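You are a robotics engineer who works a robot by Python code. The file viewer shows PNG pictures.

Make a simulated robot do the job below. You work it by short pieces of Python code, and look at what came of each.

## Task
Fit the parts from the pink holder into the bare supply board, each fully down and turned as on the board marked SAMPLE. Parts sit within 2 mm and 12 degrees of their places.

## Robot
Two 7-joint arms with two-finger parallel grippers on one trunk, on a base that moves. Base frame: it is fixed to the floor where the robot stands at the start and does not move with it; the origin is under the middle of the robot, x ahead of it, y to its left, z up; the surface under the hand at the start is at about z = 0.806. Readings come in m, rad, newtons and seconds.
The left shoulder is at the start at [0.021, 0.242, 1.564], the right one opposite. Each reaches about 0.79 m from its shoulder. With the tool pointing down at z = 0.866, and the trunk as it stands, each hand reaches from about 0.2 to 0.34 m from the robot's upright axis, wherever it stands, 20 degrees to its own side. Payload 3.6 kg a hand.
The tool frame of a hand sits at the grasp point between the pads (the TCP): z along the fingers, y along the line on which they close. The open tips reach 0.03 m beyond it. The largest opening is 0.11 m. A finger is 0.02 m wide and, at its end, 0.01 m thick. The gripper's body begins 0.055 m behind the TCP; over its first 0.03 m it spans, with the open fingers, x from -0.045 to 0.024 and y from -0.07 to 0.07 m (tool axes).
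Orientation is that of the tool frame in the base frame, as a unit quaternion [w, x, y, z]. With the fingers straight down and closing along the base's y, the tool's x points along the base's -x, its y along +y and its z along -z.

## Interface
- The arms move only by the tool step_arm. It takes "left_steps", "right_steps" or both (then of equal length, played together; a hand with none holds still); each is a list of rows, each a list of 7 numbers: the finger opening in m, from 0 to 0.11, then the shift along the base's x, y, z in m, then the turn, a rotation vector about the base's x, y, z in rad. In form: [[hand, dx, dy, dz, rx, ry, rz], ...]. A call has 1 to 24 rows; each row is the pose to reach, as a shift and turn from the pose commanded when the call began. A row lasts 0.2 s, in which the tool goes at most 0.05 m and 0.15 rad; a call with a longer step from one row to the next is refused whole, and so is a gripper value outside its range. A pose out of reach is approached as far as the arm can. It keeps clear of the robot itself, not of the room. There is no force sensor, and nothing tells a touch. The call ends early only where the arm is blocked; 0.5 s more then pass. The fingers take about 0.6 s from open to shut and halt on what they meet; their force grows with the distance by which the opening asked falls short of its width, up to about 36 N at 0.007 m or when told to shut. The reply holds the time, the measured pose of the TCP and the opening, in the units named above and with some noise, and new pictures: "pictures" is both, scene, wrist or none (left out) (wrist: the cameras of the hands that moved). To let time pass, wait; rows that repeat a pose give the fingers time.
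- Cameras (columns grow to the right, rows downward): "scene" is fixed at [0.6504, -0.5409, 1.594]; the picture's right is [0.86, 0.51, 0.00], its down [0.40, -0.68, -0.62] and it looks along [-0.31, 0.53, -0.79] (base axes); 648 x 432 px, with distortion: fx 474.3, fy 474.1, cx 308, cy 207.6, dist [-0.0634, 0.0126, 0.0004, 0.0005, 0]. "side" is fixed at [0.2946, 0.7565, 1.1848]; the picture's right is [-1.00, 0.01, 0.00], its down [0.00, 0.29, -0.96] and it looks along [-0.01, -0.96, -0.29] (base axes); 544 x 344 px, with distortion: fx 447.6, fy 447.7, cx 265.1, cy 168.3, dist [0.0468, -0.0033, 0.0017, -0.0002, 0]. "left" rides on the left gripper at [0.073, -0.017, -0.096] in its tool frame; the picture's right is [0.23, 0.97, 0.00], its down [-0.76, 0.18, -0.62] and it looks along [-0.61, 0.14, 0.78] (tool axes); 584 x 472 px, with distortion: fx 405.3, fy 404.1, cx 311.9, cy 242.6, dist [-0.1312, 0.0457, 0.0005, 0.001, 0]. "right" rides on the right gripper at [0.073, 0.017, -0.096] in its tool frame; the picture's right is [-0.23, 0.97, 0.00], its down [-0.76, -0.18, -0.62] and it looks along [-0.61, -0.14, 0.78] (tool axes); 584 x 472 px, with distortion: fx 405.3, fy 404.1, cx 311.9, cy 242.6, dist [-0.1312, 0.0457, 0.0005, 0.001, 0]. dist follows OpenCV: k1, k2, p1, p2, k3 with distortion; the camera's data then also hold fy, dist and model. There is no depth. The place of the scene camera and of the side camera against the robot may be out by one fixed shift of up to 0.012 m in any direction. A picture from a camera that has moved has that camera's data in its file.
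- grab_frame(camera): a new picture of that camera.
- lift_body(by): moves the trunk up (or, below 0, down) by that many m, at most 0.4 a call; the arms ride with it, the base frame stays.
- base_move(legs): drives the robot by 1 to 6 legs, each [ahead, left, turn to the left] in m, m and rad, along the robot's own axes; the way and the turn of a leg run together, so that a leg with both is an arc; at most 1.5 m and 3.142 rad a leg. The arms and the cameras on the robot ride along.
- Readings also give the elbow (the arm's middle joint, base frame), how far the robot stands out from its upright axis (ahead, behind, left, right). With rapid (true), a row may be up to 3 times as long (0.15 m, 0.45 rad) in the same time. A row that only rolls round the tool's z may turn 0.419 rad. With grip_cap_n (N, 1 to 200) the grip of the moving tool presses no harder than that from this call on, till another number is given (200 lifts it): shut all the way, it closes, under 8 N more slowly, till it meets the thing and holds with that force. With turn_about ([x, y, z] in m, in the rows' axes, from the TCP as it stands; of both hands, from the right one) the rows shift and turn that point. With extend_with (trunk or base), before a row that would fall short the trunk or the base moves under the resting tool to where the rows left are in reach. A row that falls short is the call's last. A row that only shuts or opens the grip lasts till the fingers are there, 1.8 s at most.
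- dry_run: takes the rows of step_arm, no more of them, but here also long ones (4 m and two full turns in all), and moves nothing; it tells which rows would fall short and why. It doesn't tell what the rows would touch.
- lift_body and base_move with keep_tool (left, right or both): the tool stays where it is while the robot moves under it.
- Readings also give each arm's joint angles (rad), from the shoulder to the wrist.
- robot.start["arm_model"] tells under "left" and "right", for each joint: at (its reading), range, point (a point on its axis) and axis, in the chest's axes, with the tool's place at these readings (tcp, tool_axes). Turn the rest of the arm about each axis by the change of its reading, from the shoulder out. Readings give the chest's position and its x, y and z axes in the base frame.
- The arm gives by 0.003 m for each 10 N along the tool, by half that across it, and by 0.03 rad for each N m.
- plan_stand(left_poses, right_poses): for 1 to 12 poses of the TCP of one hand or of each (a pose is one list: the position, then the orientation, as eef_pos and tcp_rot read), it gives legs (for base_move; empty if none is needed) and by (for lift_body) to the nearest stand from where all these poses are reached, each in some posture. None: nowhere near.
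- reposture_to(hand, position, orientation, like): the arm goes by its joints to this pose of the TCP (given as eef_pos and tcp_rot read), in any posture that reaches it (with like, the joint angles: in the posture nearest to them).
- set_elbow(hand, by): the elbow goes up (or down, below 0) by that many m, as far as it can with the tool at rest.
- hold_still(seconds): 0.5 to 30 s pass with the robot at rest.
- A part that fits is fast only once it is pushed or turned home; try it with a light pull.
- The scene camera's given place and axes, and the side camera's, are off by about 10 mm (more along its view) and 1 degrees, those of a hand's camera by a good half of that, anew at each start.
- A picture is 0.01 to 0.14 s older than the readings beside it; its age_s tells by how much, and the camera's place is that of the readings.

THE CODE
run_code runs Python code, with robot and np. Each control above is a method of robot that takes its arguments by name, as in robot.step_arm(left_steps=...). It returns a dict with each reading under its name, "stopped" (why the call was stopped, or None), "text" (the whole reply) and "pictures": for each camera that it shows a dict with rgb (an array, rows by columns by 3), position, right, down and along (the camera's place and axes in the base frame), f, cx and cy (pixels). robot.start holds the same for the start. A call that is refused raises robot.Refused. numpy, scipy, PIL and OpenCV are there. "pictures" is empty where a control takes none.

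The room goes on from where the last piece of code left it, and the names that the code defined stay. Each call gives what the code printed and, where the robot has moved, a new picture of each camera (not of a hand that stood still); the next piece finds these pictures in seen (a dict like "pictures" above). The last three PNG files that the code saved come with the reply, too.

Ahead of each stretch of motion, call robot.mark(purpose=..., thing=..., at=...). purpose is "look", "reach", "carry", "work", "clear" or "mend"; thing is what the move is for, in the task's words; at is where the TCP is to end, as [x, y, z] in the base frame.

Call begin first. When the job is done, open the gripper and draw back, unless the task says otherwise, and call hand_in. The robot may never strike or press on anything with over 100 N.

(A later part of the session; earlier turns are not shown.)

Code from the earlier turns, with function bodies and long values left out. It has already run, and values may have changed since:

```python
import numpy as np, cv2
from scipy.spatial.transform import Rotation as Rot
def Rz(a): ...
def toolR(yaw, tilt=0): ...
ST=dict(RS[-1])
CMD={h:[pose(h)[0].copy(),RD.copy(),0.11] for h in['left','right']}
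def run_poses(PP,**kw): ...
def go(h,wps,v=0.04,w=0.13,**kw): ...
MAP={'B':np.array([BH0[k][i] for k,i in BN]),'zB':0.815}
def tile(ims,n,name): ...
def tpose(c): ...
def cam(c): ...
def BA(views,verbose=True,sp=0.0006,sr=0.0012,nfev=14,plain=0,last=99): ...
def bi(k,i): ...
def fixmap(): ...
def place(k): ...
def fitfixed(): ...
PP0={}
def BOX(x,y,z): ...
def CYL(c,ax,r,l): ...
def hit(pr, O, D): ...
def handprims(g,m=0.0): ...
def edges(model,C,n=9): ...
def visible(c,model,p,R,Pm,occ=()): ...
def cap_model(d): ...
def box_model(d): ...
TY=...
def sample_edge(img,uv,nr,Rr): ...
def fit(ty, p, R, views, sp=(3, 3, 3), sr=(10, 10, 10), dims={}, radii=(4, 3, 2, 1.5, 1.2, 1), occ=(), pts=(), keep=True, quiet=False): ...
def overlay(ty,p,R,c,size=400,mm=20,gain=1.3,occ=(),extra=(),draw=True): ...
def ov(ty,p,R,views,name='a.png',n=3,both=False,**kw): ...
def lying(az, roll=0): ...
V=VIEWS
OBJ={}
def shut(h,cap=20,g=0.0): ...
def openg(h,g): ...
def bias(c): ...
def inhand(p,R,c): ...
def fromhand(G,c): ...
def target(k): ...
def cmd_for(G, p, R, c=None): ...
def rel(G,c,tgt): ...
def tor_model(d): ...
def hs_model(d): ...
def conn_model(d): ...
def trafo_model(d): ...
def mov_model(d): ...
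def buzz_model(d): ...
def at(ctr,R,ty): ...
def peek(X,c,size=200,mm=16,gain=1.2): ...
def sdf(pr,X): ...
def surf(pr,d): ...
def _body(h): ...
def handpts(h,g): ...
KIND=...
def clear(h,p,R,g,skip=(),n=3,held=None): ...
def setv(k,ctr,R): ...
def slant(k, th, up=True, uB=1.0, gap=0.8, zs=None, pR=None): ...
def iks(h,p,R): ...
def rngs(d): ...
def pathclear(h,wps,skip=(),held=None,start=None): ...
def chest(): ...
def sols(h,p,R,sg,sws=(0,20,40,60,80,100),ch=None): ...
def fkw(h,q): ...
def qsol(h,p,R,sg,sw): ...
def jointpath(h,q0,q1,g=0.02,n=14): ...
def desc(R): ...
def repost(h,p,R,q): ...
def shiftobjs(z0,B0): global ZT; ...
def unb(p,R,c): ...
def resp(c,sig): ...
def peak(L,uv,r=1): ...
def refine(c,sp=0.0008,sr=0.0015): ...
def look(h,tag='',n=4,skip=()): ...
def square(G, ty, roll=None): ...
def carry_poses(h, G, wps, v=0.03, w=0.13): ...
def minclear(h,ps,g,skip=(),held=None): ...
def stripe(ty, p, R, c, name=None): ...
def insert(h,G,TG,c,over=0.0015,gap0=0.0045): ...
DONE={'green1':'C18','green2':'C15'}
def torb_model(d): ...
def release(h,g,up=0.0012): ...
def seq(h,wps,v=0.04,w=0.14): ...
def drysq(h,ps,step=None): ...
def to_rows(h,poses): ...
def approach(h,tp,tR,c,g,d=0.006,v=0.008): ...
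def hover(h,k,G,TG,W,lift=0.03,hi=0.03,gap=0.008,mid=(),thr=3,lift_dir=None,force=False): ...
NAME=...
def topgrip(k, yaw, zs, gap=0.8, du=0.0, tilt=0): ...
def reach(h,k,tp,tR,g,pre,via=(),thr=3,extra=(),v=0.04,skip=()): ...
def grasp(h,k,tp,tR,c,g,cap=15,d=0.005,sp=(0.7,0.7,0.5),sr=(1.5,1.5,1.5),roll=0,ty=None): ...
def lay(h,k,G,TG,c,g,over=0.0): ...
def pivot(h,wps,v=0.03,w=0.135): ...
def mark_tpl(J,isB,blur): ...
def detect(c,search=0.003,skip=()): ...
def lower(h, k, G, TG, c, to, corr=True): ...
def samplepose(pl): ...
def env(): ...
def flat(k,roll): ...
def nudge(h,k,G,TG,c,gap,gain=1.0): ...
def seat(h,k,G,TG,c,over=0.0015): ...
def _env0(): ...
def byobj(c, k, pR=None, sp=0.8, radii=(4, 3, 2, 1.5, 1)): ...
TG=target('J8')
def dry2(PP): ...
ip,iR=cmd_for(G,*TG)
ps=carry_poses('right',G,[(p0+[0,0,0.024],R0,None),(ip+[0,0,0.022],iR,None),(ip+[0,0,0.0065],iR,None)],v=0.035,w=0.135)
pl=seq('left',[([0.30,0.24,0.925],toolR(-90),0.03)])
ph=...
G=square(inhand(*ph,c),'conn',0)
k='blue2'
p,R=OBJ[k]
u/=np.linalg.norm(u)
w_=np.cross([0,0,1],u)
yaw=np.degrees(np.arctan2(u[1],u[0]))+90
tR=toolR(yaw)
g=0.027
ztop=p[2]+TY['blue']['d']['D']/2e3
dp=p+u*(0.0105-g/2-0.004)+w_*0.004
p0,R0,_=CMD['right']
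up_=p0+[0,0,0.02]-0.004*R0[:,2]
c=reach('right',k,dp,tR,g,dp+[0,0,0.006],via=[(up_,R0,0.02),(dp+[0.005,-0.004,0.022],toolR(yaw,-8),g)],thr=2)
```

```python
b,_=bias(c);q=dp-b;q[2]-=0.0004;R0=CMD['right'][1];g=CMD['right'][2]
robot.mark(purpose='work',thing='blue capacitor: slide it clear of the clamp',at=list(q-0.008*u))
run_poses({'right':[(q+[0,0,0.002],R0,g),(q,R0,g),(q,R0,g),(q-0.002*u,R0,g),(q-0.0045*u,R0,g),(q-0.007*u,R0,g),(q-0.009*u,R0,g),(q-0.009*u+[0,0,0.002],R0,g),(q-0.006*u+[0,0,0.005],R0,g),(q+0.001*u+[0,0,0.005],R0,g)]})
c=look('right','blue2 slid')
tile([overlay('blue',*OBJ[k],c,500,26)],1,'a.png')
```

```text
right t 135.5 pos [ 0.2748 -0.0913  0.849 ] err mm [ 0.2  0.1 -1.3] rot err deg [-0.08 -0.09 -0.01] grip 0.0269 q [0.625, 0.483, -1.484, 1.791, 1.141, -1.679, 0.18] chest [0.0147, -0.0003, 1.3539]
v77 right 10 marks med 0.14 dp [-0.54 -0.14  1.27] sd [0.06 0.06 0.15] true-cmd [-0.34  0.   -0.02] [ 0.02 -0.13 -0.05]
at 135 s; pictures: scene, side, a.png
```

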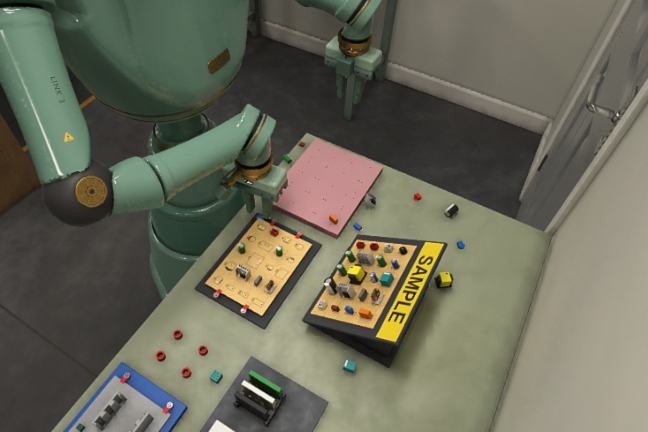

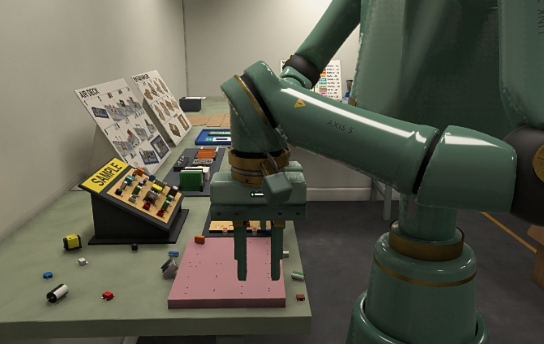

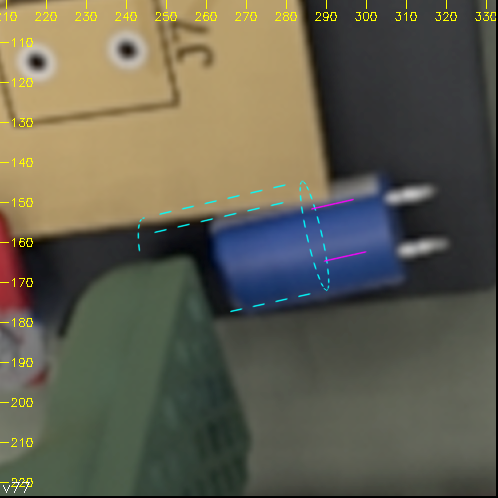

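```python
TY['blue']['d'].update(D=10.0)
OBJ[k]=fit('blue',OBJ[k][0]-0.007*u,lying(5,-80),[c],sp=(1.5,1,.2),sr=(2,1,10),occ=[env()['board']]);p,R=OBJ[k]
im0=overlay('blue',*OBJ[k],c,400,18)
u=R[:,2]*[1,1,0];u/=np.linalg.norm(u);w_=np.cross([0,0,1],u);yaw=np.degrees(np.arctan2(u[1],u[0]))+90
tp,tR,G=topgrip(k,yaw,0.805,gap=1.5,du=-2.15);tp=tp+w_*0.0052;print(clear('right',tp,tR,0.026,n=5))
a,b_=unb(tp,tR,c);go('right',[(a+[0,0,0.010],b_,0.026),(a+[0,0,0.004],b_,0.026),(a,b_,0.026)],v=0.006)
c1=look('right','b2 at');print(tR.T@(tpose(c1)[0]-tp)*1e3)
shut('right',7);cg=look('right','b2 grip');pg=fit('blue',*OBJ[k],[cg],sp=(1,.7,.2),sr=(2,1,5),occ=[env()['board']]);G=inhand(*pg,cg);print(G[0]*1e3)
tile([im0,overlay('blue',*pg,cg,400,18)],2,'a.png')
```

```text
blue p [ 0.2727 -0.0951  0.8094] up [0.996 0.093 0.017] x [-0.094  0.963  0.253] yaw 95.6 n 70 medres 0.34 {}
   moved [-0.25  0.96  0.04 -0.89  0.52  4.66] sd [0.09 0.16 0.2  1.23 0.7  2.5 ]
[(1.2, 'f:board'), (2.0, 'f:carrier'), (3.1, 'f:blue2'), (5.1, 'f:clamps'), (6.5, 'f:table')]
right t 136.9 pos [ 0.2781 -0.0895  0.8358] err mm [ 0.  -0.1 -0.7] rot err deg [-0.06 -0.21  0.15] grip 0.0279 q [0.613, 0.459, -1.484, 1.726, 1.114, -1.634, 0.154] chest [0.0145, -0.0004, 1.3539]
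v78 right 9 marks med 0.15 dp [-0.18  0.44  0.4 ] sd [0.06 0.05 0.14] true-cmd [-0.15  0.3  -0.31] [-0.01 -0.23  0.1 ]
[-0.2807 -0.2147  0.2953]
right t 137.6 pos [ 0.2778 -0.0897  0.8357] err mm [-0.3 -0.3 -0.8] rot err deg [-0.06 -0.21  0.15] grip 0.0199 q [0.613, 0.461, -1.484, 1.728, 1.114, -1.634, 0.154] chest [0.0144, -0.0005, 1.3539]
v79 right 9 marks med 0.13 dp [-0.07  0.45  0.49] sd [0.06 0.05 0.14] true-cmd [-0.34  0.11 -0.33] [-0.01 -0.23  0.1 ]
blue p [ 0.2733 -0.0948  0.8093] up [0.995 0.09  0.036] x [-0.097  0.963  0.252] yaw 95.7 n 55 medres 0.29 {}
   moved [ 0.58  0.22  0.01 -1.06  0.15 -0.08] sd [0.1  0.16 0.2  1.24 0.68 2.03]
[ 5.1045  5.0192 26.8643]
at 138 s; pictures: scene, right, side, a.png
```

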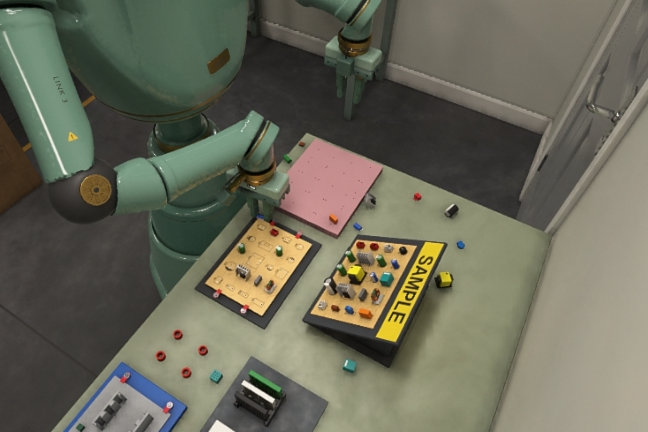

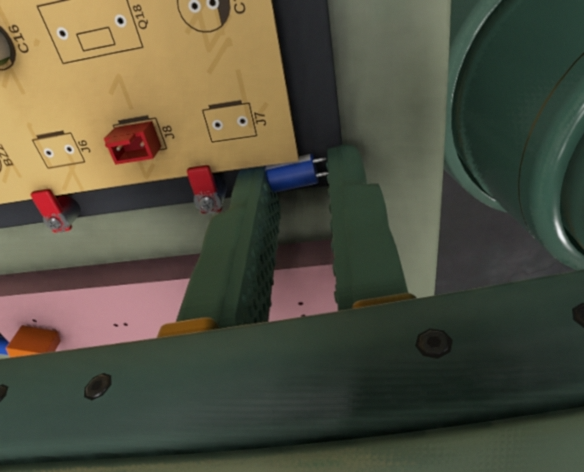

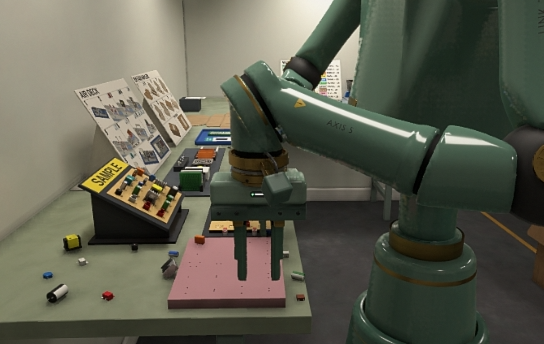

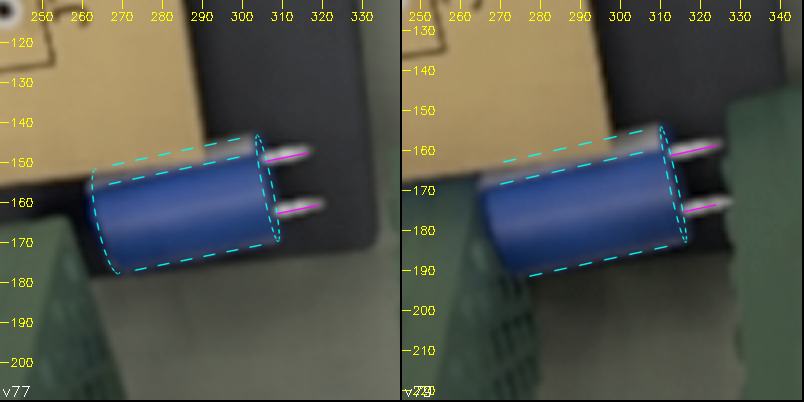

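```python
Rp=fromhand(G,cg)[1];uu=Rp[:,2];R_=Rz(np.radians(-90)-np.arctan2(uu[1],uu[0]))@Rp;R_=Rot.align_vectors([[0,-1,0]],[R_[:,2]])[0].as_matrix()@R_
pL=np.array([0.3295,-0.1545,MAP['zB']+0.0053]);p0,R0,_=CMD['right'];lp,lR=cmd_for(G,pL,R_);print(desc(lR),clear('right',lp,lR,0.028,skip=(k,),n=4))
c=hover('right',k,G,(pL,R_),0.0199,lift_dir=np.array([-0.002,0.002,0.002]),mid=[(p0+[-0.002,0.003,0.03],R0,None)],hi=0.022,gap=0.005,thr=0.5)
if c:
    c1=lay('right',k,G,(pL,R_),c,0.026);ca=look('right','b2 rel');OBJ[k]=fit('blue',*OBJ[k],[ca],sp=(1.5,1.5,.2),sr=(2,1,8));ov('blue',*OBJ[k],[ca],'a.png',mm=18)
```

```text
lean az -89 tilt 2 cam az -180 [(1.2, 'f:board'), (9.3, 'f:carrier'), (10.8, 'f:green1'), (13.8, 'f:table')]
16 lean az -89 tilt 2 cam az -180 [(1.9, 'part:board', '1/16'), (2.2, 'part:carrier', '1/16'), (2.9, 'f:board', '1/16'), (3.9, 'f:carrier', '1/16')]
dry: every row is in reach
right t 141.2 pos [ 0.3367 -0.1595  0.8482] err mm [ 2.1  0.9 -1.4] rot err deg [0.12 0.08 0.07] grip 0.0201 q [0.489, 0.578, -1.136, 1.696, 1.171, -1.646, 1.471] chest [0.0146, -0.0003, 1.3539]
v80 right 23 marks med 0.09 dp [-1.78 -0.11  0.36] sd [0.04 0.03 0.05] true-cmd [ 0.28  0.79 -1.06] [0.   0.14 0.04]
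right t 142.0 pos [ 0.3347 -0.1616  0.8468] err mm [ 0.3 -0.4  1.1] rot err deg [ 0.12  0.11 -0.01] grip 0.0201 q [0.487, 0.579, -1.136, 1.688, 1.164, -1.634, 1.459] chest [0.0145, -0.0005, 1.3539]
v81 right 21 marks med 0.09 dp [ 0.47  0.39 -1.03] sd [0.03 0.03 0.05] true-cmd [ 0.8  -0.02  0.1 ] [0.01 0.17 0.15]
  part-target mm [ 0.5  -0.82  1.16] deg [0.  0.  0.1]
right t 142.8 pos [ 0.3348 -0.1615  0.8465] err mm [ 0.4 -0.3  0.8] rot err deg [ 0.12  0.11 -0.01] grip 0.0262 q [0.487, 0.578, -1.136, 1.686, 1.164, -1.632, 1.459] chest [0.0145, -0.0005, 1.3539]
v82 right 21 marks med 0.09 dp [ 0.56  0.34 -1.09] sd [0.03 0.03 0.05] true-cmd [ 0.99  0.04 -0.27] [0.01 0.18 0.15]
blue p [ 0.3294 -0.1555  0.8176] up [-0.002 -0.999  0.043] x [0.974 0.008 0.229] yaw 0.5 n 82 medres 0.29 {}
   moved [-0.66 -0.15  0.01 -2.46  0.36 -1.34] sd [0.14 0.07 0.2  1.01 0.62 1.83]
at 143 s; pictures: scene, right, side, a.png
```

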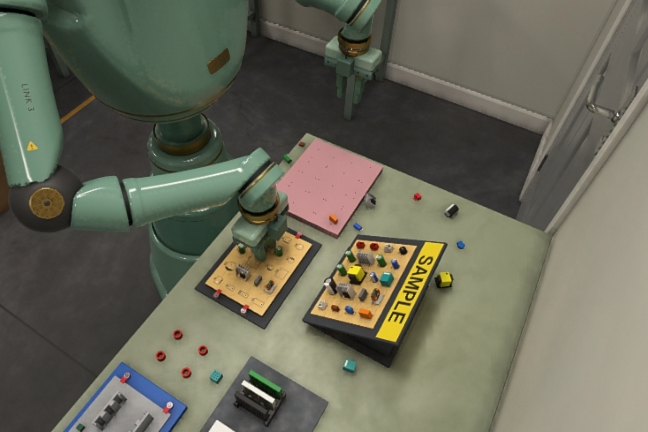

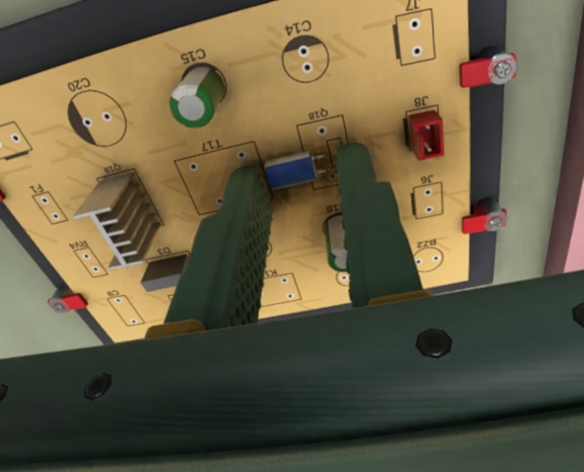

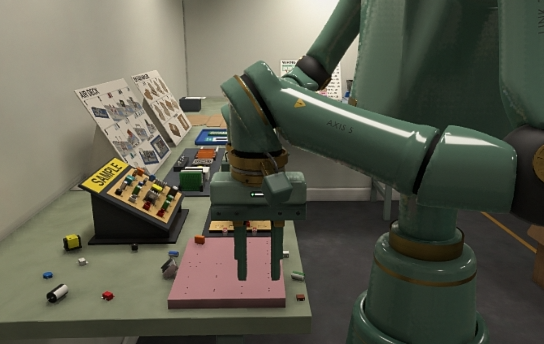

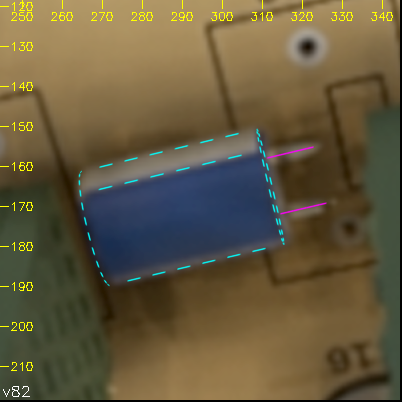

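```python
OBJ[k]=(np.r_[OBJ[k][0][:2],MAP['zB']+0.0052],lying(-90,76));print(OBJ[k][1][:,0])
if OBJ[k][1][0,0]<0:OBJ[k]=(OBJ[k][0],lying(-90,-76))
tp,tR,G=slant(k,45,False,uB=0.0,gap=0.9,zs=MAP['zB']);TG=target('C11');ip,iR=cmd_for(G,*TG);print(desc(iR),clear('right',ip+[0,0,0.001],iR,0.016,skip=(k,),n=4),clear('right',tp,tR,0.017,skip=(k,),n=4))
def regrip(h,k,tp,tR,g,rise,G,TG,back=0.008,up=0.006,thr=1.5):
    p0,R0,g0=CMD[h];pre=tp-back*tR[:,2]+[0,0,up]
    ps=pivot(h,[(p0+[0,0,rise],R0,g0),(pre+[0,0,max(0.004,rise-up-back*0.7)],tR,g),(pre,tR,g)]);mc=minclear(h,ps,None);print(mc)
    ip,iR=cmd_for(G,*TG);sv=CMD[h];CMD[h]=[pre,tR,g];more=carry_poses(h,G,[(tp+[0,0,0.03],tR,None),(ip+[0,0,0.03],iR,None),(ip,iR,None)]);CMD[h]=sv
    if not drysq(h,ps+more) or mc[0][0]<thr:return None
    robot.mark(purpose='reach',thing=NAME[k]+', gripped anew',at=[float(x) for x in tp]);run_poses({h:ps});return look(h,k+' pre2')
c=regrip('right',k,tp,tR,0.016,0.024,G,TG,back=0.012,up=0.008)
if c:
    OBJ[k]=fit('blue',*OBJ[k],[c,ca],sp=(1,1,.3),sr=(1.5,1,6),radii=(3,2,1.5,1),occ=[([BOX((-12,12),(-7,7),(0,24.3))],)+OBJ['hs1']]);stripe('blue',*OBJ[k],c)
    tile([overlay('blue',*OBJ[k],x,400,14,gain=1.4) for x in(ca,c)],2,'a.png')
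```

```text
[-0.9703 -0.      0.2419]
lean az 166 tilt 45 cam az -14 [(1.0, 'f:board'), (9.1, 'f:carrier'), (9.3, 'f:green1'), (10.9, 'f:bridge')] [(0.9, 'f:board'), (6.0, 'f:green2'), (7.5, 'f:green1'), (9.0, 'f:carrier')]
[(9.4, 'f:green2', '15/15'), (12.0, 'f:blue2', '15/15'), (13.2, 'f:green1', '1/15'), (17.4, 'f:board', '15/15')]
dry: every row is in reach
right t 146.2 pos [ 0.3294 -0.1923  0.8581] err mm [ 0.  -0.1 -0.2] rot err deg [ 0.23 -0.03 -0.36] grip 0.0158 q [0.422, 0.869, -1.117, 1.532, 2.016, -0.855, -1.288] chest [0.0144, -0.0006, 1.3539]
v83 right 7 marks med 0.23 dp [ 0.15 -0.69 -0.51] sd [0.06 0.1  0.07] true-cmd [ 0.17 -0.74 -0.72] [ 0.21 -0.05 -0.39]
blue p [ 0.3292 -0.1555  0.8176] up [-0.001 -1.    -0.003] x [ 0.986 -0.002  0.17 ] yaw -0.1 n 174 medres 0.31 {}
   moved [-0.14 -0.05 -0.23  0.15 -0.1  -4.24] sd [0.06 0.08 0.09 0.59 0.43 1.35]
stripe off by 7.0, width 94
at 146 s; pictures: scene, right, side, a.png
```

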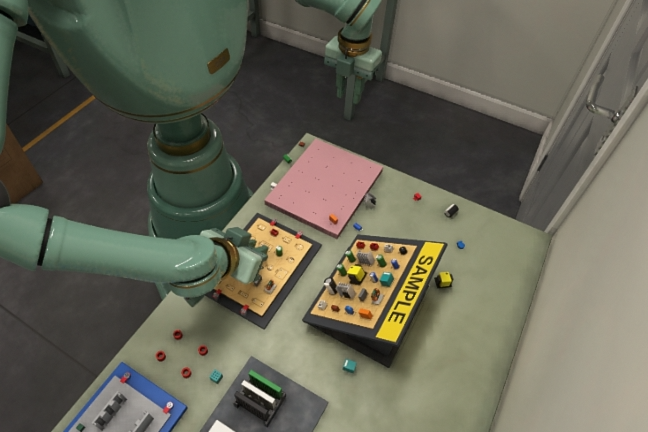

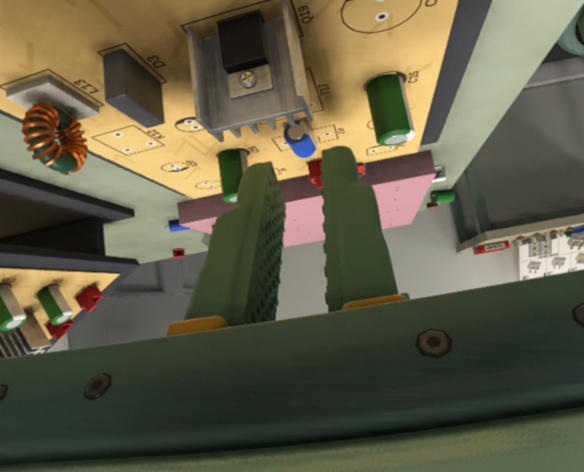

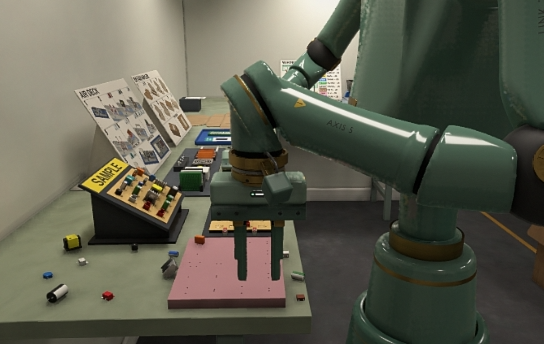

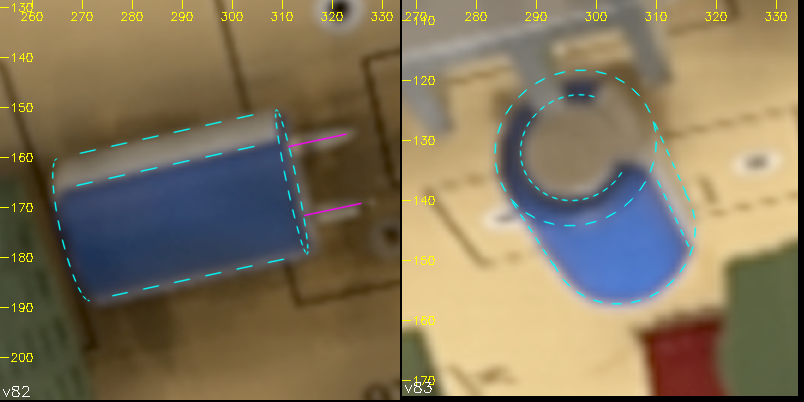

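```python
TY['blue']['d'].update(sa=46,D=9.8)
OBJ[k]=(OBJ[k][0],lying(-90,-75));tp,tR,G=slant(k,45,False,uB=0.0,gap=0.9,zs=MAP['zB'])
approach('right',tp,tR,c,0.016,d=0.005,v=0.006);shut('right',10);cg=look('right','b2 grip2');G=square(inhand(*OBJ[k],cg),'blue');print(G[0]*1e3)
if 0.008<ST['right_grip_width']<0.011:
    c=hover('right',k,G,TG,0.0098,lift=0.028,hi=0.026,gap=0.0062,thr=2)
    if c:
        ph=fit('blue',*fromhand(G,c),[c],sp=(0.5,0.5,0.4),sr=(1.5,1.5,1),radii=(3,2,1.5,1));print(inhand(*ph,c)[0]*1e3,G[0]*1e3);rel(G,c,TG);ang=stripe('blue',*ph,c)
        tile([overlay('blue',*fromhand(G,c),c,400,14),overlay('blue',*ph,c,400,14)],2,'a.png')
```

```text
right t 147.4 pos [ 0.3301 -0.1839  0.8416] err mm [ 1.  -0.8 -0.9] rot err deg [ 0.01 -0.24 -0.12] grip 0.0158 q [0.419, 0.819, -1.122, 1.478, 1.995, -0.852, -1.307] chest [0.0146, -0.0005, 1.3539]
right t 148.4 pos [ 0.3303 -0.1832  0.8414] err mm [ 1.2 -0.1 -1.1] rot err deg [-0.07 -0.17 -0.09] grip 0.0088 q [0.419, 0.817, -1.124, 1.478, 1.991, -0.85, -1.306] chest [0.0145, -0.0005, 1.3539]
v84 right 4 marks med 0.05 dp [-0.28 -0.04  0.61] sd [0.04 0.1  0.06] true-cmd [ 0.95 -0.16 -0.54] [-0.03 -0.17 -0.18]
[-2.5154  0.     36.8211]
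17 lean az 165 tilt 45 cam az -15 [(5.7, 'f:board', '17/17'), (6.2, 'part:board', '17/17'), (12.2, 'f:green1', '17/17'), (13.8, 'f:carrier', '17/17')]
dry: every row is in reach
right t 152.3 pos [ 0.3391 -0.1812  0.8462] err mm [-0.1 -1.6 -0.4] rot err deg [-0.11  0.19  0.25] grip 0.0088 q [0.541, 0.618, -1.655, 1.791, 0.199, -1.665, -0.7] chest [0.0145, -0.0005, 1.3541]
v85 right 16 marks med 0.12 dp [-0.82  1.07  0.37] sd [0.06 0.07 0.06] true-cmd [-0.96 -0.53  0.01] [-0.    0.11  0.19]
blue p [ 0.3613 -0.1861  0.8187] up [ 0.019 -0.053  0.998] x [-0.003  0.999  0.053] yaw 90.2 n 77 medres 0.52 {}
   moved [-0.39 -0.16 -0.14  0.97 -3.02 -0.  ] sd [0.21 0.09 0.38 1.21 0.68 1.  ]
[-3.0051 -0.1103 36.5089] [-2.5154  0.     36.8211]
  part-target mm [-0.99 -0.46  6.17] deg [-0.   0.1  0.2]
stripe off by -1.0, width 98
at 152 s; pictures: scene, right, side, a.png
```

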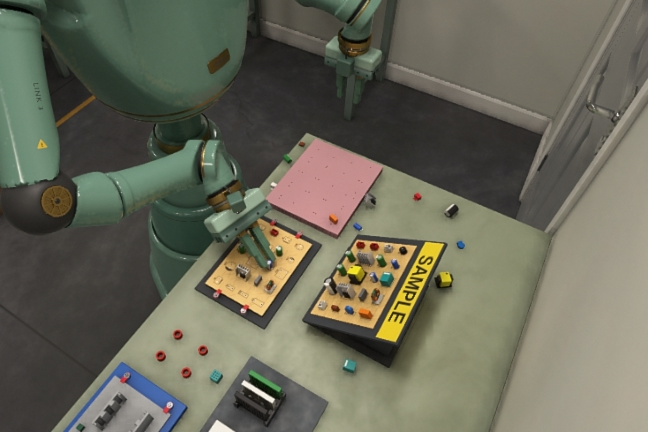

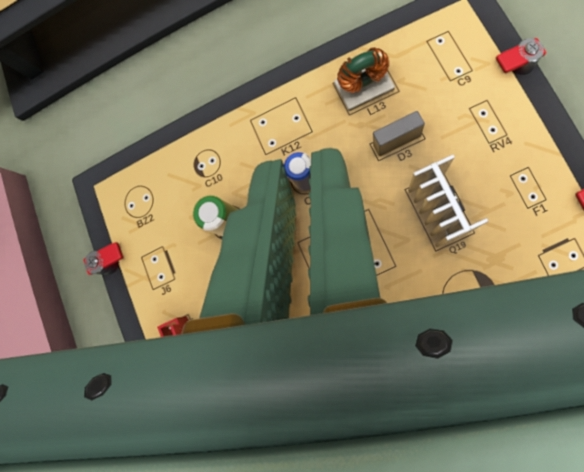

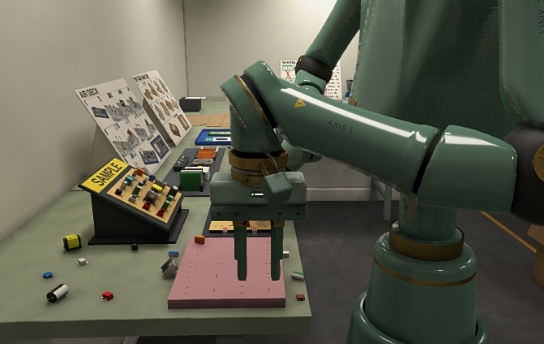

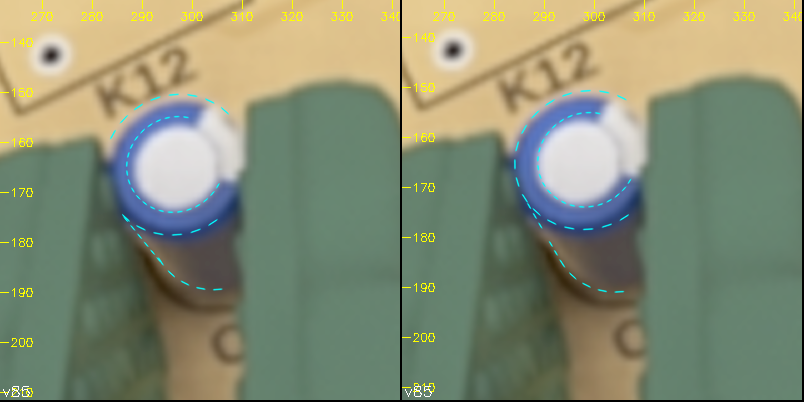

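```python
TY['blue']['d'].update(D=9.3,tr=0.63)
ph=fit('blue',*fromhand(G,c),[c],sp=(0.5,0.5,0.3),sr=(.5,.5,1),radii=(2,1.5,1),dims=dict(D=0.3,tr=0.03));Gf=inhand(*ph,c);print(Gf[0]*1e3);G=(Gf[0]*[1,0.5,1],G[1])
c,ok=seat('right',k,G,TG,c,over=None)
if ok: c,e=lower('right',k,G,TG,c,0.0,corr=True)
tile([overlay('blue',*TG,c,400,14)],1,'a.png')
```

```text
blue p [ 0.3616 -0.1864  0.8188] up [0.001 0.001 1.   ] x [-0.003  1.    -0.001] yaw 90.2 n 80 medres 0.19 {'D': 8.94, 'tr': 0.65}
   moved [-0.19 -0.08 -0.05 -0.04  0.08  0.  ] sd [0.13 0.09 0.29 0.49 0.44 1.   0.13 0.01]
[-2.6633  0.1332 36.7468]
right t 152.9 pos [ 0.3395 -0.181   0.8456] err mm [-0.8 -1.8 -0.4] rot err deg [-0.11  0.3  -0.01] grip 0.0088 q [0.545, 0.616, -1.653, 1.785, 0.202, -1.662, -0.703] chest [0.0145, -0.0005, 1.3541]
v86 right 15 marks med 0.18 dp [0.1  1.74 0.31] sd [0.06 0.07 0.06] true-cmd [-0.69 -0.09 -0.13] [0.06 0.25 0.12]
  part-target mm [0.08 0.39 5.39] deg [0.1 0.2 0.1]
right t 153.8 pos [ 0.3392 -0.1796  0.843 ] err mm [-1.1 -0.4  0.2] rot err deg [-0.11  0.3  -0.01] grip 0.0088 q [0.543, 0.611, -1.656, 1.772, 0.197, -1.653, -0.702] chest [0.0143, -0.0005, 1.3541]
v87 right 16 marks med 0.18 dp [0.35 0.33 0.08] sd [0.05 0.06 0.06] true-cmd [-0.74 -0.1   0.23] [0.05 0.25 0.11]
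  part-target mm [0.02 0.38 2.57] deg [0.1 0.2 0.1]
right t 154.5 pos [ 0.3401 -0.1799  0.8419] err mm [-0.2 -0.3  1.6] rot err deg [-0.22 -0.05 -0.15] grip 0.0088 q [0.541, 0.607, -1.656, 1.766, 0.19, -1.653, -0.698] chest [0.0146, 0.0005, 1.3537]
v88 right 16 marks med 0.18 dp [-0.61  0.77  0.34] sd [0.05 0.06 0.06] true-cmd [-0.77  0.42  1.96] [-0.08 -0.08  0.09]
  part-target mm [0.13 0.44 1.88] deg [-0.1 -0.1  0.1]
at 155 s; pictures: scene, right, side, a.png
```

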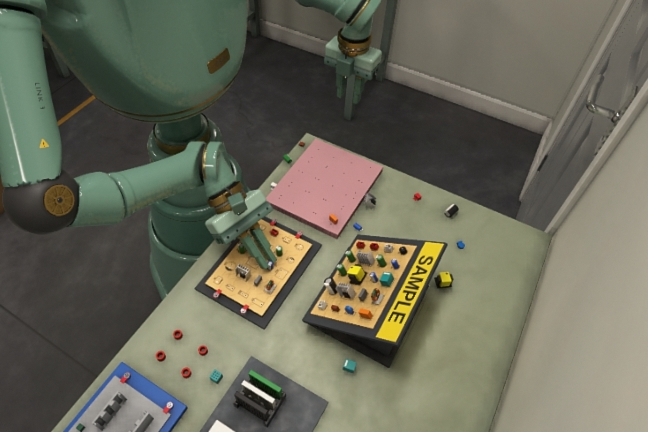

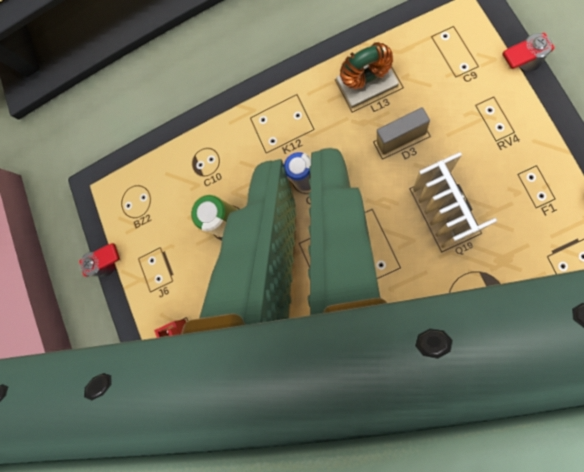

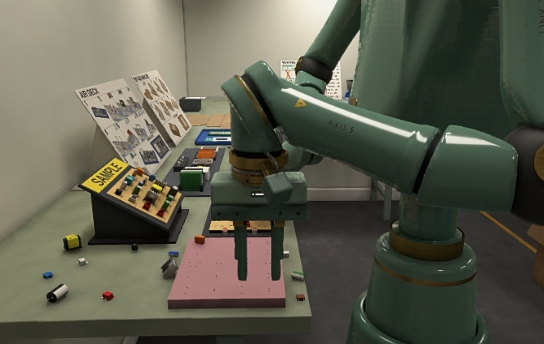

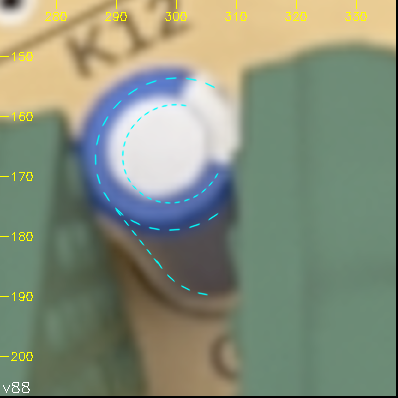

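```python
OBJ[k]=TG;DONE[k]='C11';k='orange'
OBJ[k]=fit('orange',*at(PP0['orange']+[0,0,0.002],Rz(np.radians(-15)),'orange'),[V[6],V[5],V[76],V[19],V[25],V[4],V[2],V[1]],sr=(3,3,8),dims=dict(X=1,Y=1,H=1.5),radii=(5,4,3,2,1.5,1))
def upgrip(k,yaw_off,depth):
    # grip of an upright part from above: fingertips 'depth' mm below its top
    p,R=OBJ[k];H=TY[KIND[k]]['d']['H'];yaw=np.degrees(np.arctan2(R[1,0],R[0,0]))+yaw_off;tR=toolR(yaw);tp=p+R[:,2]*(H-depth)*1e-3+[0,0,0.03];return tp,tR,(tR.T@(p-tp),tR.T@R)
tp,tR,G=upgrip(k,0,8);TG=target('C9');ip,iR=cmd_for(G,*TG);print(clear('right',ip,iR,0.016,skip=(k,)))
p0,R0,_=CMD['right'];up_=p0+[0,0,0.03]-0.008*R0[:,2]
ov('orange',*OBJ[k],[V[6],V[76],V[19]],'a.png',mm=18)
robot.mark(purpose='clear',thing='blue capacitor, seated in C11',at=list(up_));release('right',0.015,up=0.0018)
c=reach('right',k,tp,tR,0.02,tp+[0,0,0.016],via=[(p0+[0,0,0.009]-0.004*R0[:,2],R0,0.016),(up_,R0,0.018),(np.array([0.375,-0.11,0.89]),toolR(75,-15),0.02),(tp+[0,0,0.03],tR,0.02)],extra=[(ip+[0,0,0.04],iR,None),(ip,iR,None)])
if c:
    OBJ[k]=fit('orange',*OBJ[k],[c,V[6],V[76],V[19],V[25]],sp=(1,1,1),sr=(2,2,3),dims=dict(X=.5,Y=.5,H=.5),radii=(3,2,1.5,1));ov('orange',*OBJ[k],[c],'b.png',mm=22)
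```

```text
orange p [ 0.4135 -0.0305  0.8155] up [-0.006 -0.016  1.   ] x [ 0.943 -0.334  0.   ] yaw -19.5 n 635 medres 0.11 {'X': 17.58, 'Y': 7.57, 'H': 13.48}
   moved [ 0.58 -0.27 -2.08  0.99 -0.06 -4.51] sd [0.06 0.06 0.11 0.59 0.45 0.61 0.11 0.13 0.13]
[(3.2, 'f:clamps'), (5.2, 'f:board'), (7.6, 'f:toroid')]
right t 155.0 pos [ 0.3403 -0.1792  0.842 ] err mm [ 0.   0.4 -0.1] rot err deg [-0.26 -0.05 -0.05] grip 0.0149 q [0.538, 0.606, -1.656, 1.765, 0.187, -1.655, -0.696] chest [0.015, 0.0003, 1.3536]
27 lean az -180 tilt 0 cam az 160 [(10.1, 'f:orange', '26/26'), (16.8, 'f:green1', '2/26'), (22.0, 'f:holder', '26/26'), (22.1, 'f:hs1', '1/26')]
dry: every row is in reach
right t 161.5 pos [ 0.4127 -0.0303  0.8655] err mm [-0.8  0.3 -1.5] rot err deg [ 0.    0.   -0.19] grip 0.0197 q [0.415, -0.133, -0.569, 1.215, 0.733, -1.957, 1.562] chest [0.015, -0.0002, 1.3537]
v89 right 12 marks med 0.13 dp [0.96 0.71 0.84] sd [0.08 0.07 0.07] true-cmd [ 0.17  1.   -0.64] [-0.12  0.03 -0.33]
orange p [ 0.4135 -0.0306  0.8155] up [-0.007 -0.012  1.   ] x [ 0.942 -0.335  0.003] yaw -19.6 n 405 medres 0.17 {'X': 17.61, 'Y': 7.6, 'H': 13.48}
   moved [-0.   -0.06  0.03 -0.2  -0.14 -0.07] sd [0.05 0.05 0.11 0.51 0.43 0.5  0.1  0.11 0.13]
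at 162 s; pictures: scene, right, side, a.png, b.png
```

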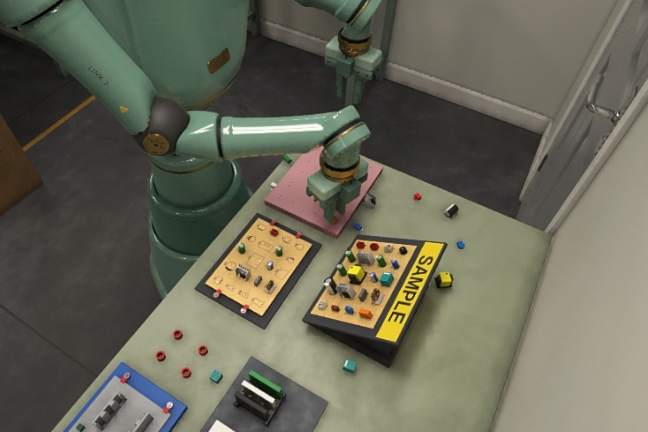

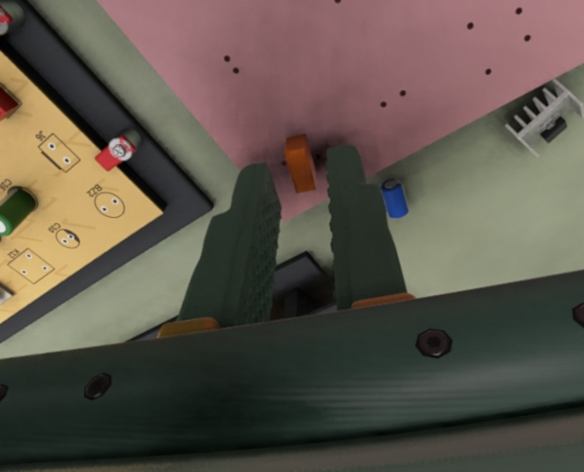

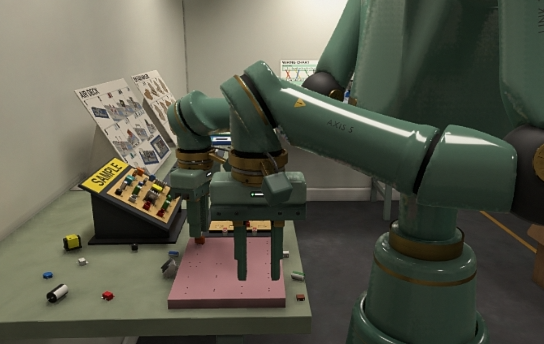

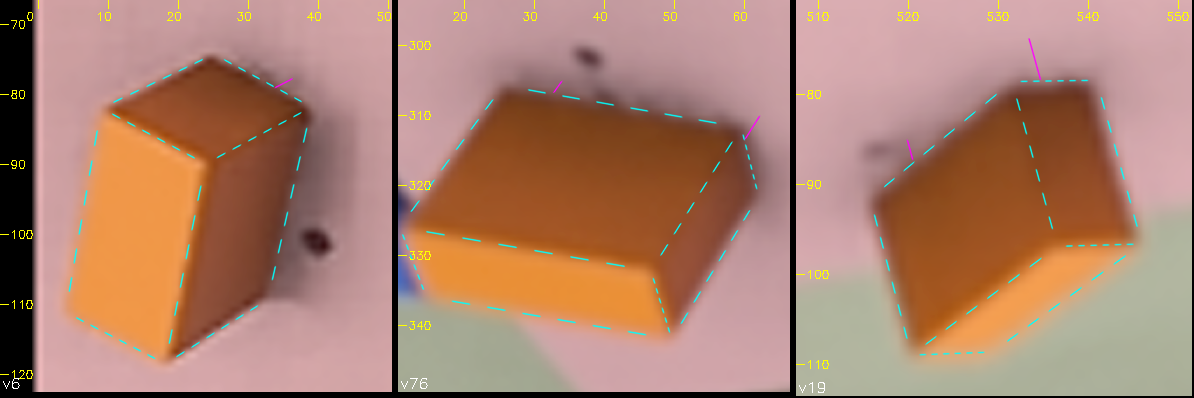

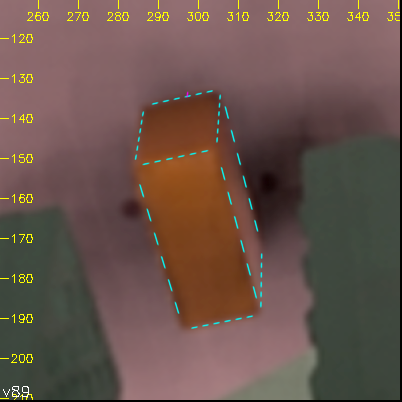

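```python
ims=[peek(PP0['buzz'],V[i],300,16,1.5) for i in(19,20,21,49,50,1)]+[peek(PP0['trafo'],V[1],300,24,1.5),peek(PP0['relay'],V[49],300,20,1.5)]
tile(ims,4,'a.png')
```

```text
at 162 s; pictures: a.png
```

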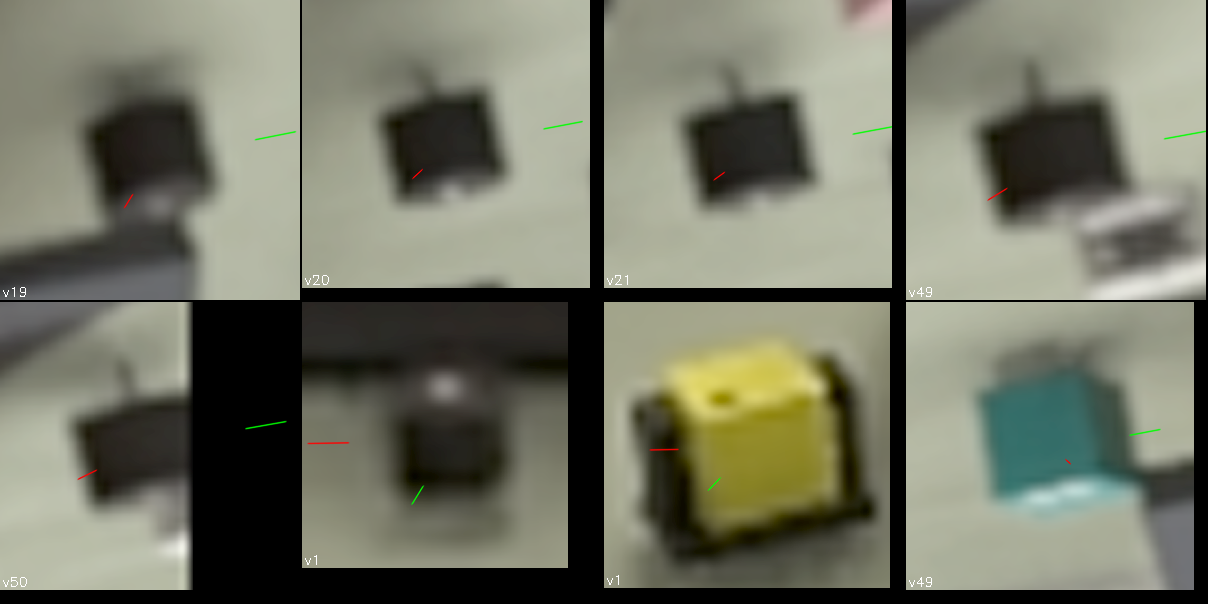

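```python
OBJ[k]=(OBJ[k][0],Rz(np.radians(-19.6)));tp,tR,G=upgrip(k,0,8)
cg,G,G0=grasp('right',k,tp,tR,c,0.016,12,sp=(0.5,0.5,0.3),sr=(1,1,1))
p0,R0,_=CMD['right'];ims=[overlay('orange',*fromhand(G,cg),cg,400,18)]
if 0.0065<ST['right_grip_width']<0.009:
    c=hover('right',k,G,TG,0.0076,lift=0.008,mid=[(p0+[-0.003,-0.01,0.032],R0,None)],hi=0.034,gap=0.0062,thr=2)
    if c:
        ph=fit('orange',*fromhand(G,c),[c],sp=(0.5,0.5,0.4),sr=(1,2,1),radii=(3,2,1.5,1));print(inhand(*ph,c)[0]*1e3,G[0]*1e3);rel(G,c,TG);ims.append(overlay('orange',*fromhand(G,c),c,400,18))
tile(ims,2,'a.png')
```

```text
right t 162.7 pos [ 0.4143 -0.031   0.8509] err mm [ 0.9  0.6 -0.7] rot err deg [-0.22  0.16 -0.18] grip 0.0167 q [0.424, -0.124, -0.586, 1.159, 0.714, -1.881, 1.525] chest [0.015, -0.0002, 1.3537]
right t 163.7 pos [ 0.4146 -0.0311  0.8509] err mm [ 1.2  0.5 -0.7] rot err deg [ 0.08 -0.13 -0.31] grip 0.0069 q [0.419, -0.12, -0.588, 1.169, 0.71, -1.874, 1.527] chest [0.0156, -0.0, 1.3536]
v90 right 14 marks med 0.14 dp [-0.86  0.19  0.36] sd [0.06 0.04 0.06] true-cmd [ 0.37  0.68 -0.38] [-0.03 -0.11 -0.39]
orange p [ 0.4135 -0.0307  0.8155] up [ 0.004 -0.005  1.   ] x [ 0.941 -0.338 -0.006] yaw -19.8 n 22 medres 0.09 {}
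   moved [ 0.03 -0.03 -0.01  0.06  0.33 -0.11] sd [0.2  0.34 0.29 0.98 0.68 0.93]
tool off [-0.3  -0.23 -0.26] G [ 0.36  0.   35.74] G0 [ 0.36  0.   35.74]
10 lean az 180 tilt 0 cam az 180 [(6.2, 'part:board', '10/10'), (8.8, 'part:holder', '1/10'), (9.4, 'f:clamps', '10/10'), (11.9, 'f:board', '10/10')]
dry: every row is in reach
right t 166.3 pos [ 0.3848 -0.2567  0.8554] err mm [0.8 0.9 0.8] rot err deg [ 0.11 -0.03  0.12] grip 0.0001 q [0.192, 0.347, -0.344, 1.571, 1.007, -1.941, 0.953] chest [0.0148, -0.0005, 1.3535]
v91 right 7 marks med 0.14 dp [ 0.27 -0.05 -1.02] sd [0.08 0.07 0.15] true-cmd [ 1.08  0.89 -0.2 ] [ 0.09 -0.04  0.06]
orange p [ 0.3845 -0.2568  0.8185] up [ 0.005 -0.001  1.   ] x [ 1.     0.002 -0.005] yaw 0.1 n 13 medres 0.11 {}
   moved [-0.42 -0.08 -0.11 -0.04  0.35  0.04] sd [0.31 0.28 0.38 0.99 1.97 0.97]
[ 0.8248 -0.0866 35.8534] [ 0.3609  0.     35.7437]
  part-target mm [1.1  0.95 6.  ] deg [ 0.1 -0.   0.1]
at 166 s; pictures: scene, right, side, a.png
```

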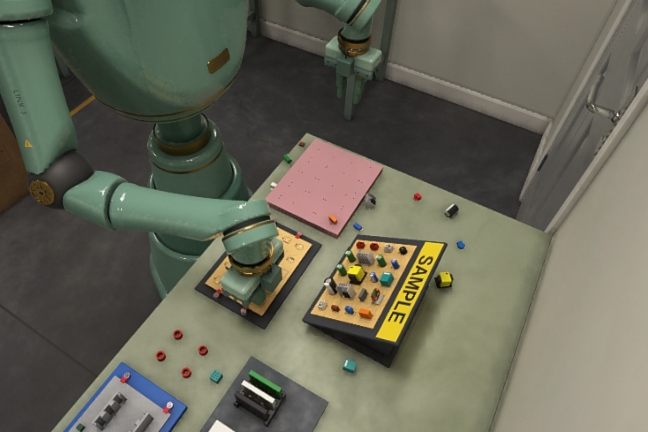

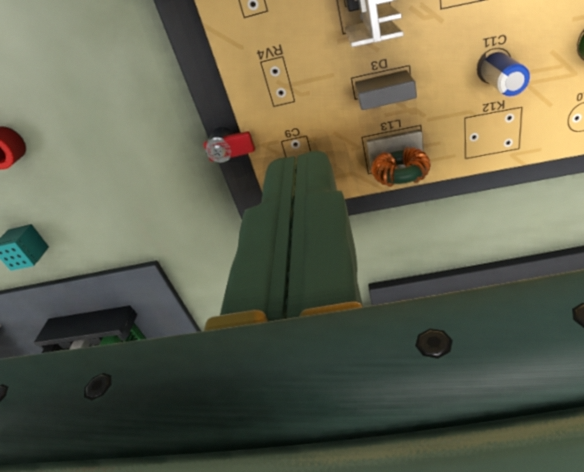

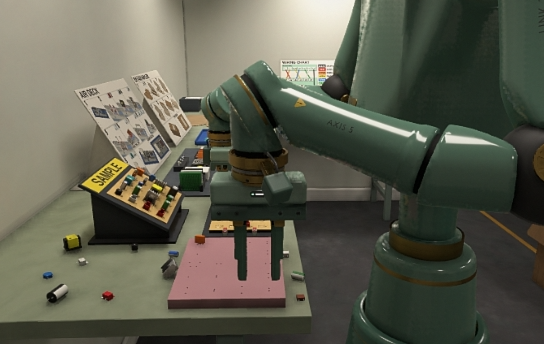

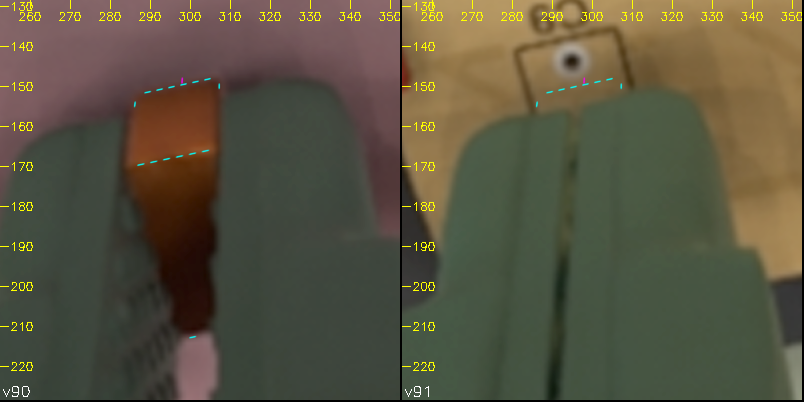

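```python
tp,tR,G=upgrip(k,0,11.5);p0,R0,_=CMD['right']
wps=[(p0+[0,0,0.03],R0,0.006),(tp+[-0.003,-0.01,0.035],tR,0.018),(tp+[0,0,0.018],tR,0.018)];ps=seq('right',wps);print(minclear('right',ps,None))
robot.mark(purpose='mend',thing='orange capacitor, stuck in the holder',at=list(tp));run_poses({'right':ps});c=look('right','orange pre2')
pf=fit('orange',*OBJ[k],[c],sp=(1,1,1),sr=(2,2,5));print((pf[0]-OBJ[k][0])*1e3);ov('orange',*OBJ[k],[c],'a.png',mm=22)
```

```text
[(8.3, 'f:orange', '8/8'), (20.5, 'f:holder', '8/8'), (20.5, 'f:toroid', '2/8'), (28.9, 'f:green1', '4/8')]
right t 168.3 pos [ 0.414  -0.0297  0.8636] err mm [ 0.5  0.9 -1.9] rot err deg [-0.15 -0.21 -0.1 ] grip 0.0178 q [0.415, -0.134, -0.569, 1.21, 0.723, -1.948, 1.555] chest [0.014, 0.001, 1.353]
v92 right 15 marks med 0.14 dp [0.46 0.2  0.92] sd [0.08 0.05 0.07] true-cmd [ 0.93  1.09 -0.98] [-0.28 -0.17 -0.09]
orange p [ 0.4136 -0.0311  0.8158] up [0.009 0.015 1.   ] x [ 0.92  -0.391 -0.002] yaw -23.0 n 81 medres 0.06 {}
   moved [ 0.08 -0.39  0.27 -0.99  0.16 -3.41] sd [0.34 0.27 0.75 1.51 1.31 1.01]
[ 0.0242 -0.4889  0.2758]
at 168 s; pictures: scene, right, side, a.png
```

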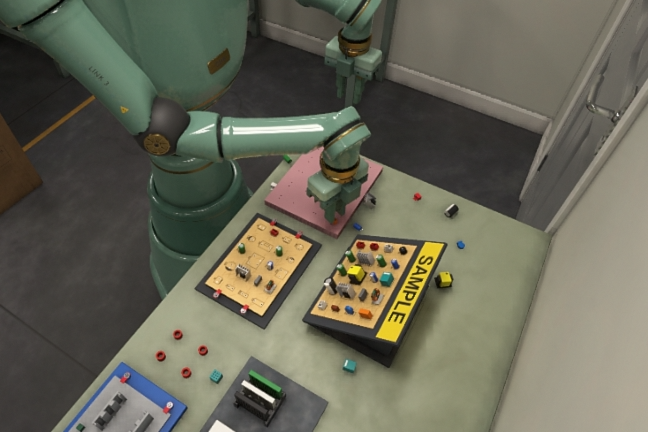

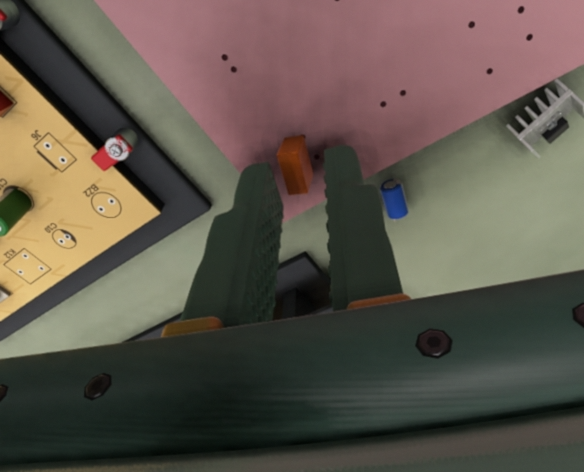

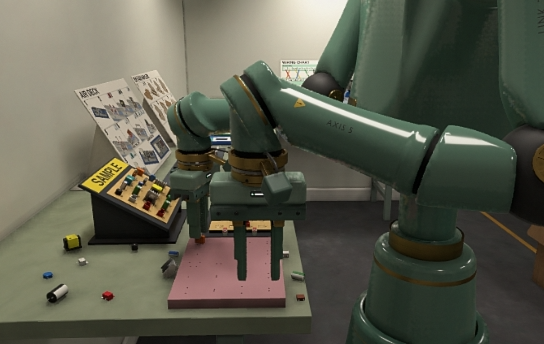

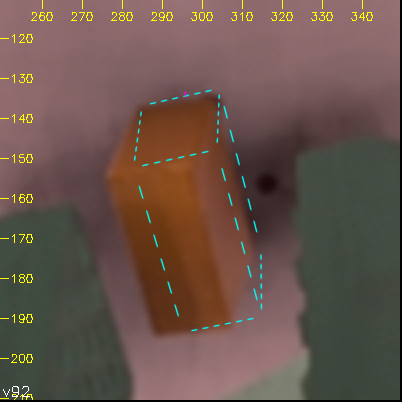

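```python
tp,tR,G=upgrip(k,0,11.0);approach('right',tp,tR,c,0.019,d=0.006);shut('right',30)
cg=look('right','orange grip2');G=square(inhand(*OBJ[k],cg),'orange',0);p0,R0,_=CMD['right']
ctr=np.r_[(MAP['H'][0]+MAP['H'][1])/2,0];print(ctr,OBJ[k][0])
robot.mark(purpose='work',thing='orange capacitor: turn it into line with its holes to free it',at=list(p0))
ps=[(p0+[0,0,0.0006*min(1,i/3)],Rz(np.radians(-5*i))@R0,0.0) for i in range(1,7)];run_poses({'right':ps})
c=look('right','orange twist',skip=(k,));ph=fit('orange',*fromhand(G,c),[c],sp=(0.5,0.5,1),sr=(1,2,3),radii=(3,2,1.5,1));print(ph[0]-OBJ[k][0])
tile([overlay('orange',*fromhand(G,cg),cg,400,18),overlay('orange',*fromhand(G,c),c,400,18)],2,'a.png')
```

```text
right t 169.5 pos [ 0.4123 -0.0316  0.8484] err mm [-0.3  0.1 -0.6] rot err deg [-0.02  0.02 -0.08] grip 0.0193 q [0.421, -0.124, -0.585, 1.157, 0.709, -1.869, 1.52] chest [0.0137, 0.0012, 1.353]
right t 170.5 pos [ 0.4137 -0.0309  0.8493] err mm [1.1 0.8 0.3] rot err deg [-0.04 -0.09 -0.41] grip 0.0071 q [0.421, -0.124, -0.581, 1.159, 0.709, -1.871, 1.524] chest [0.0135, 0.0012, 1.353]
v93 right 14 marks med 0.14 dp [-0.56  0.03  0.05] sd [0.06 0.04 0.06] true-cmd [0.53 0.82 0.37] [-0.09 -0.06 -0.45]
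[ 0.4126 -0.0312  0.    ] [ 0.4135 -0.0306  0.8155]
right t 172.1 pos [ 0.4133 -0.0306  0.8494] err mm [ 0.7  1.1 -0.2] rot err deg [ 0.24 -0.14  1.2 ] grip 0.0133 q [0.396, -0.15, -0.531, 1.169, 0.66, -1.873, 1.986] chest [0.0141, 0.0014, 1.3529]
v94 right 15 marks med 0.11 dp [-0.34  0.15  0.19] sd [0.05 0.04 0.11] true-cmd [0.35 1.24 0.01] [ 0.16 -0.11  1.21]
orange p [ 0.4133 -0.0305  0.8159] up [-0.005 -0.008  1.   ] x [ 0.665 -0.746 -0.003] yaw -48.3 n 63 medres 0.06 {}
   moved [ 0.03 -0.08  0.13  0.14  0.03  0.02] sd [0.25 0.36 0.72 0.95 1.68 2.29]
[-0.0002  0.0001  0.0004]
at 172 s; pictures: scene, right, side, a.png
```

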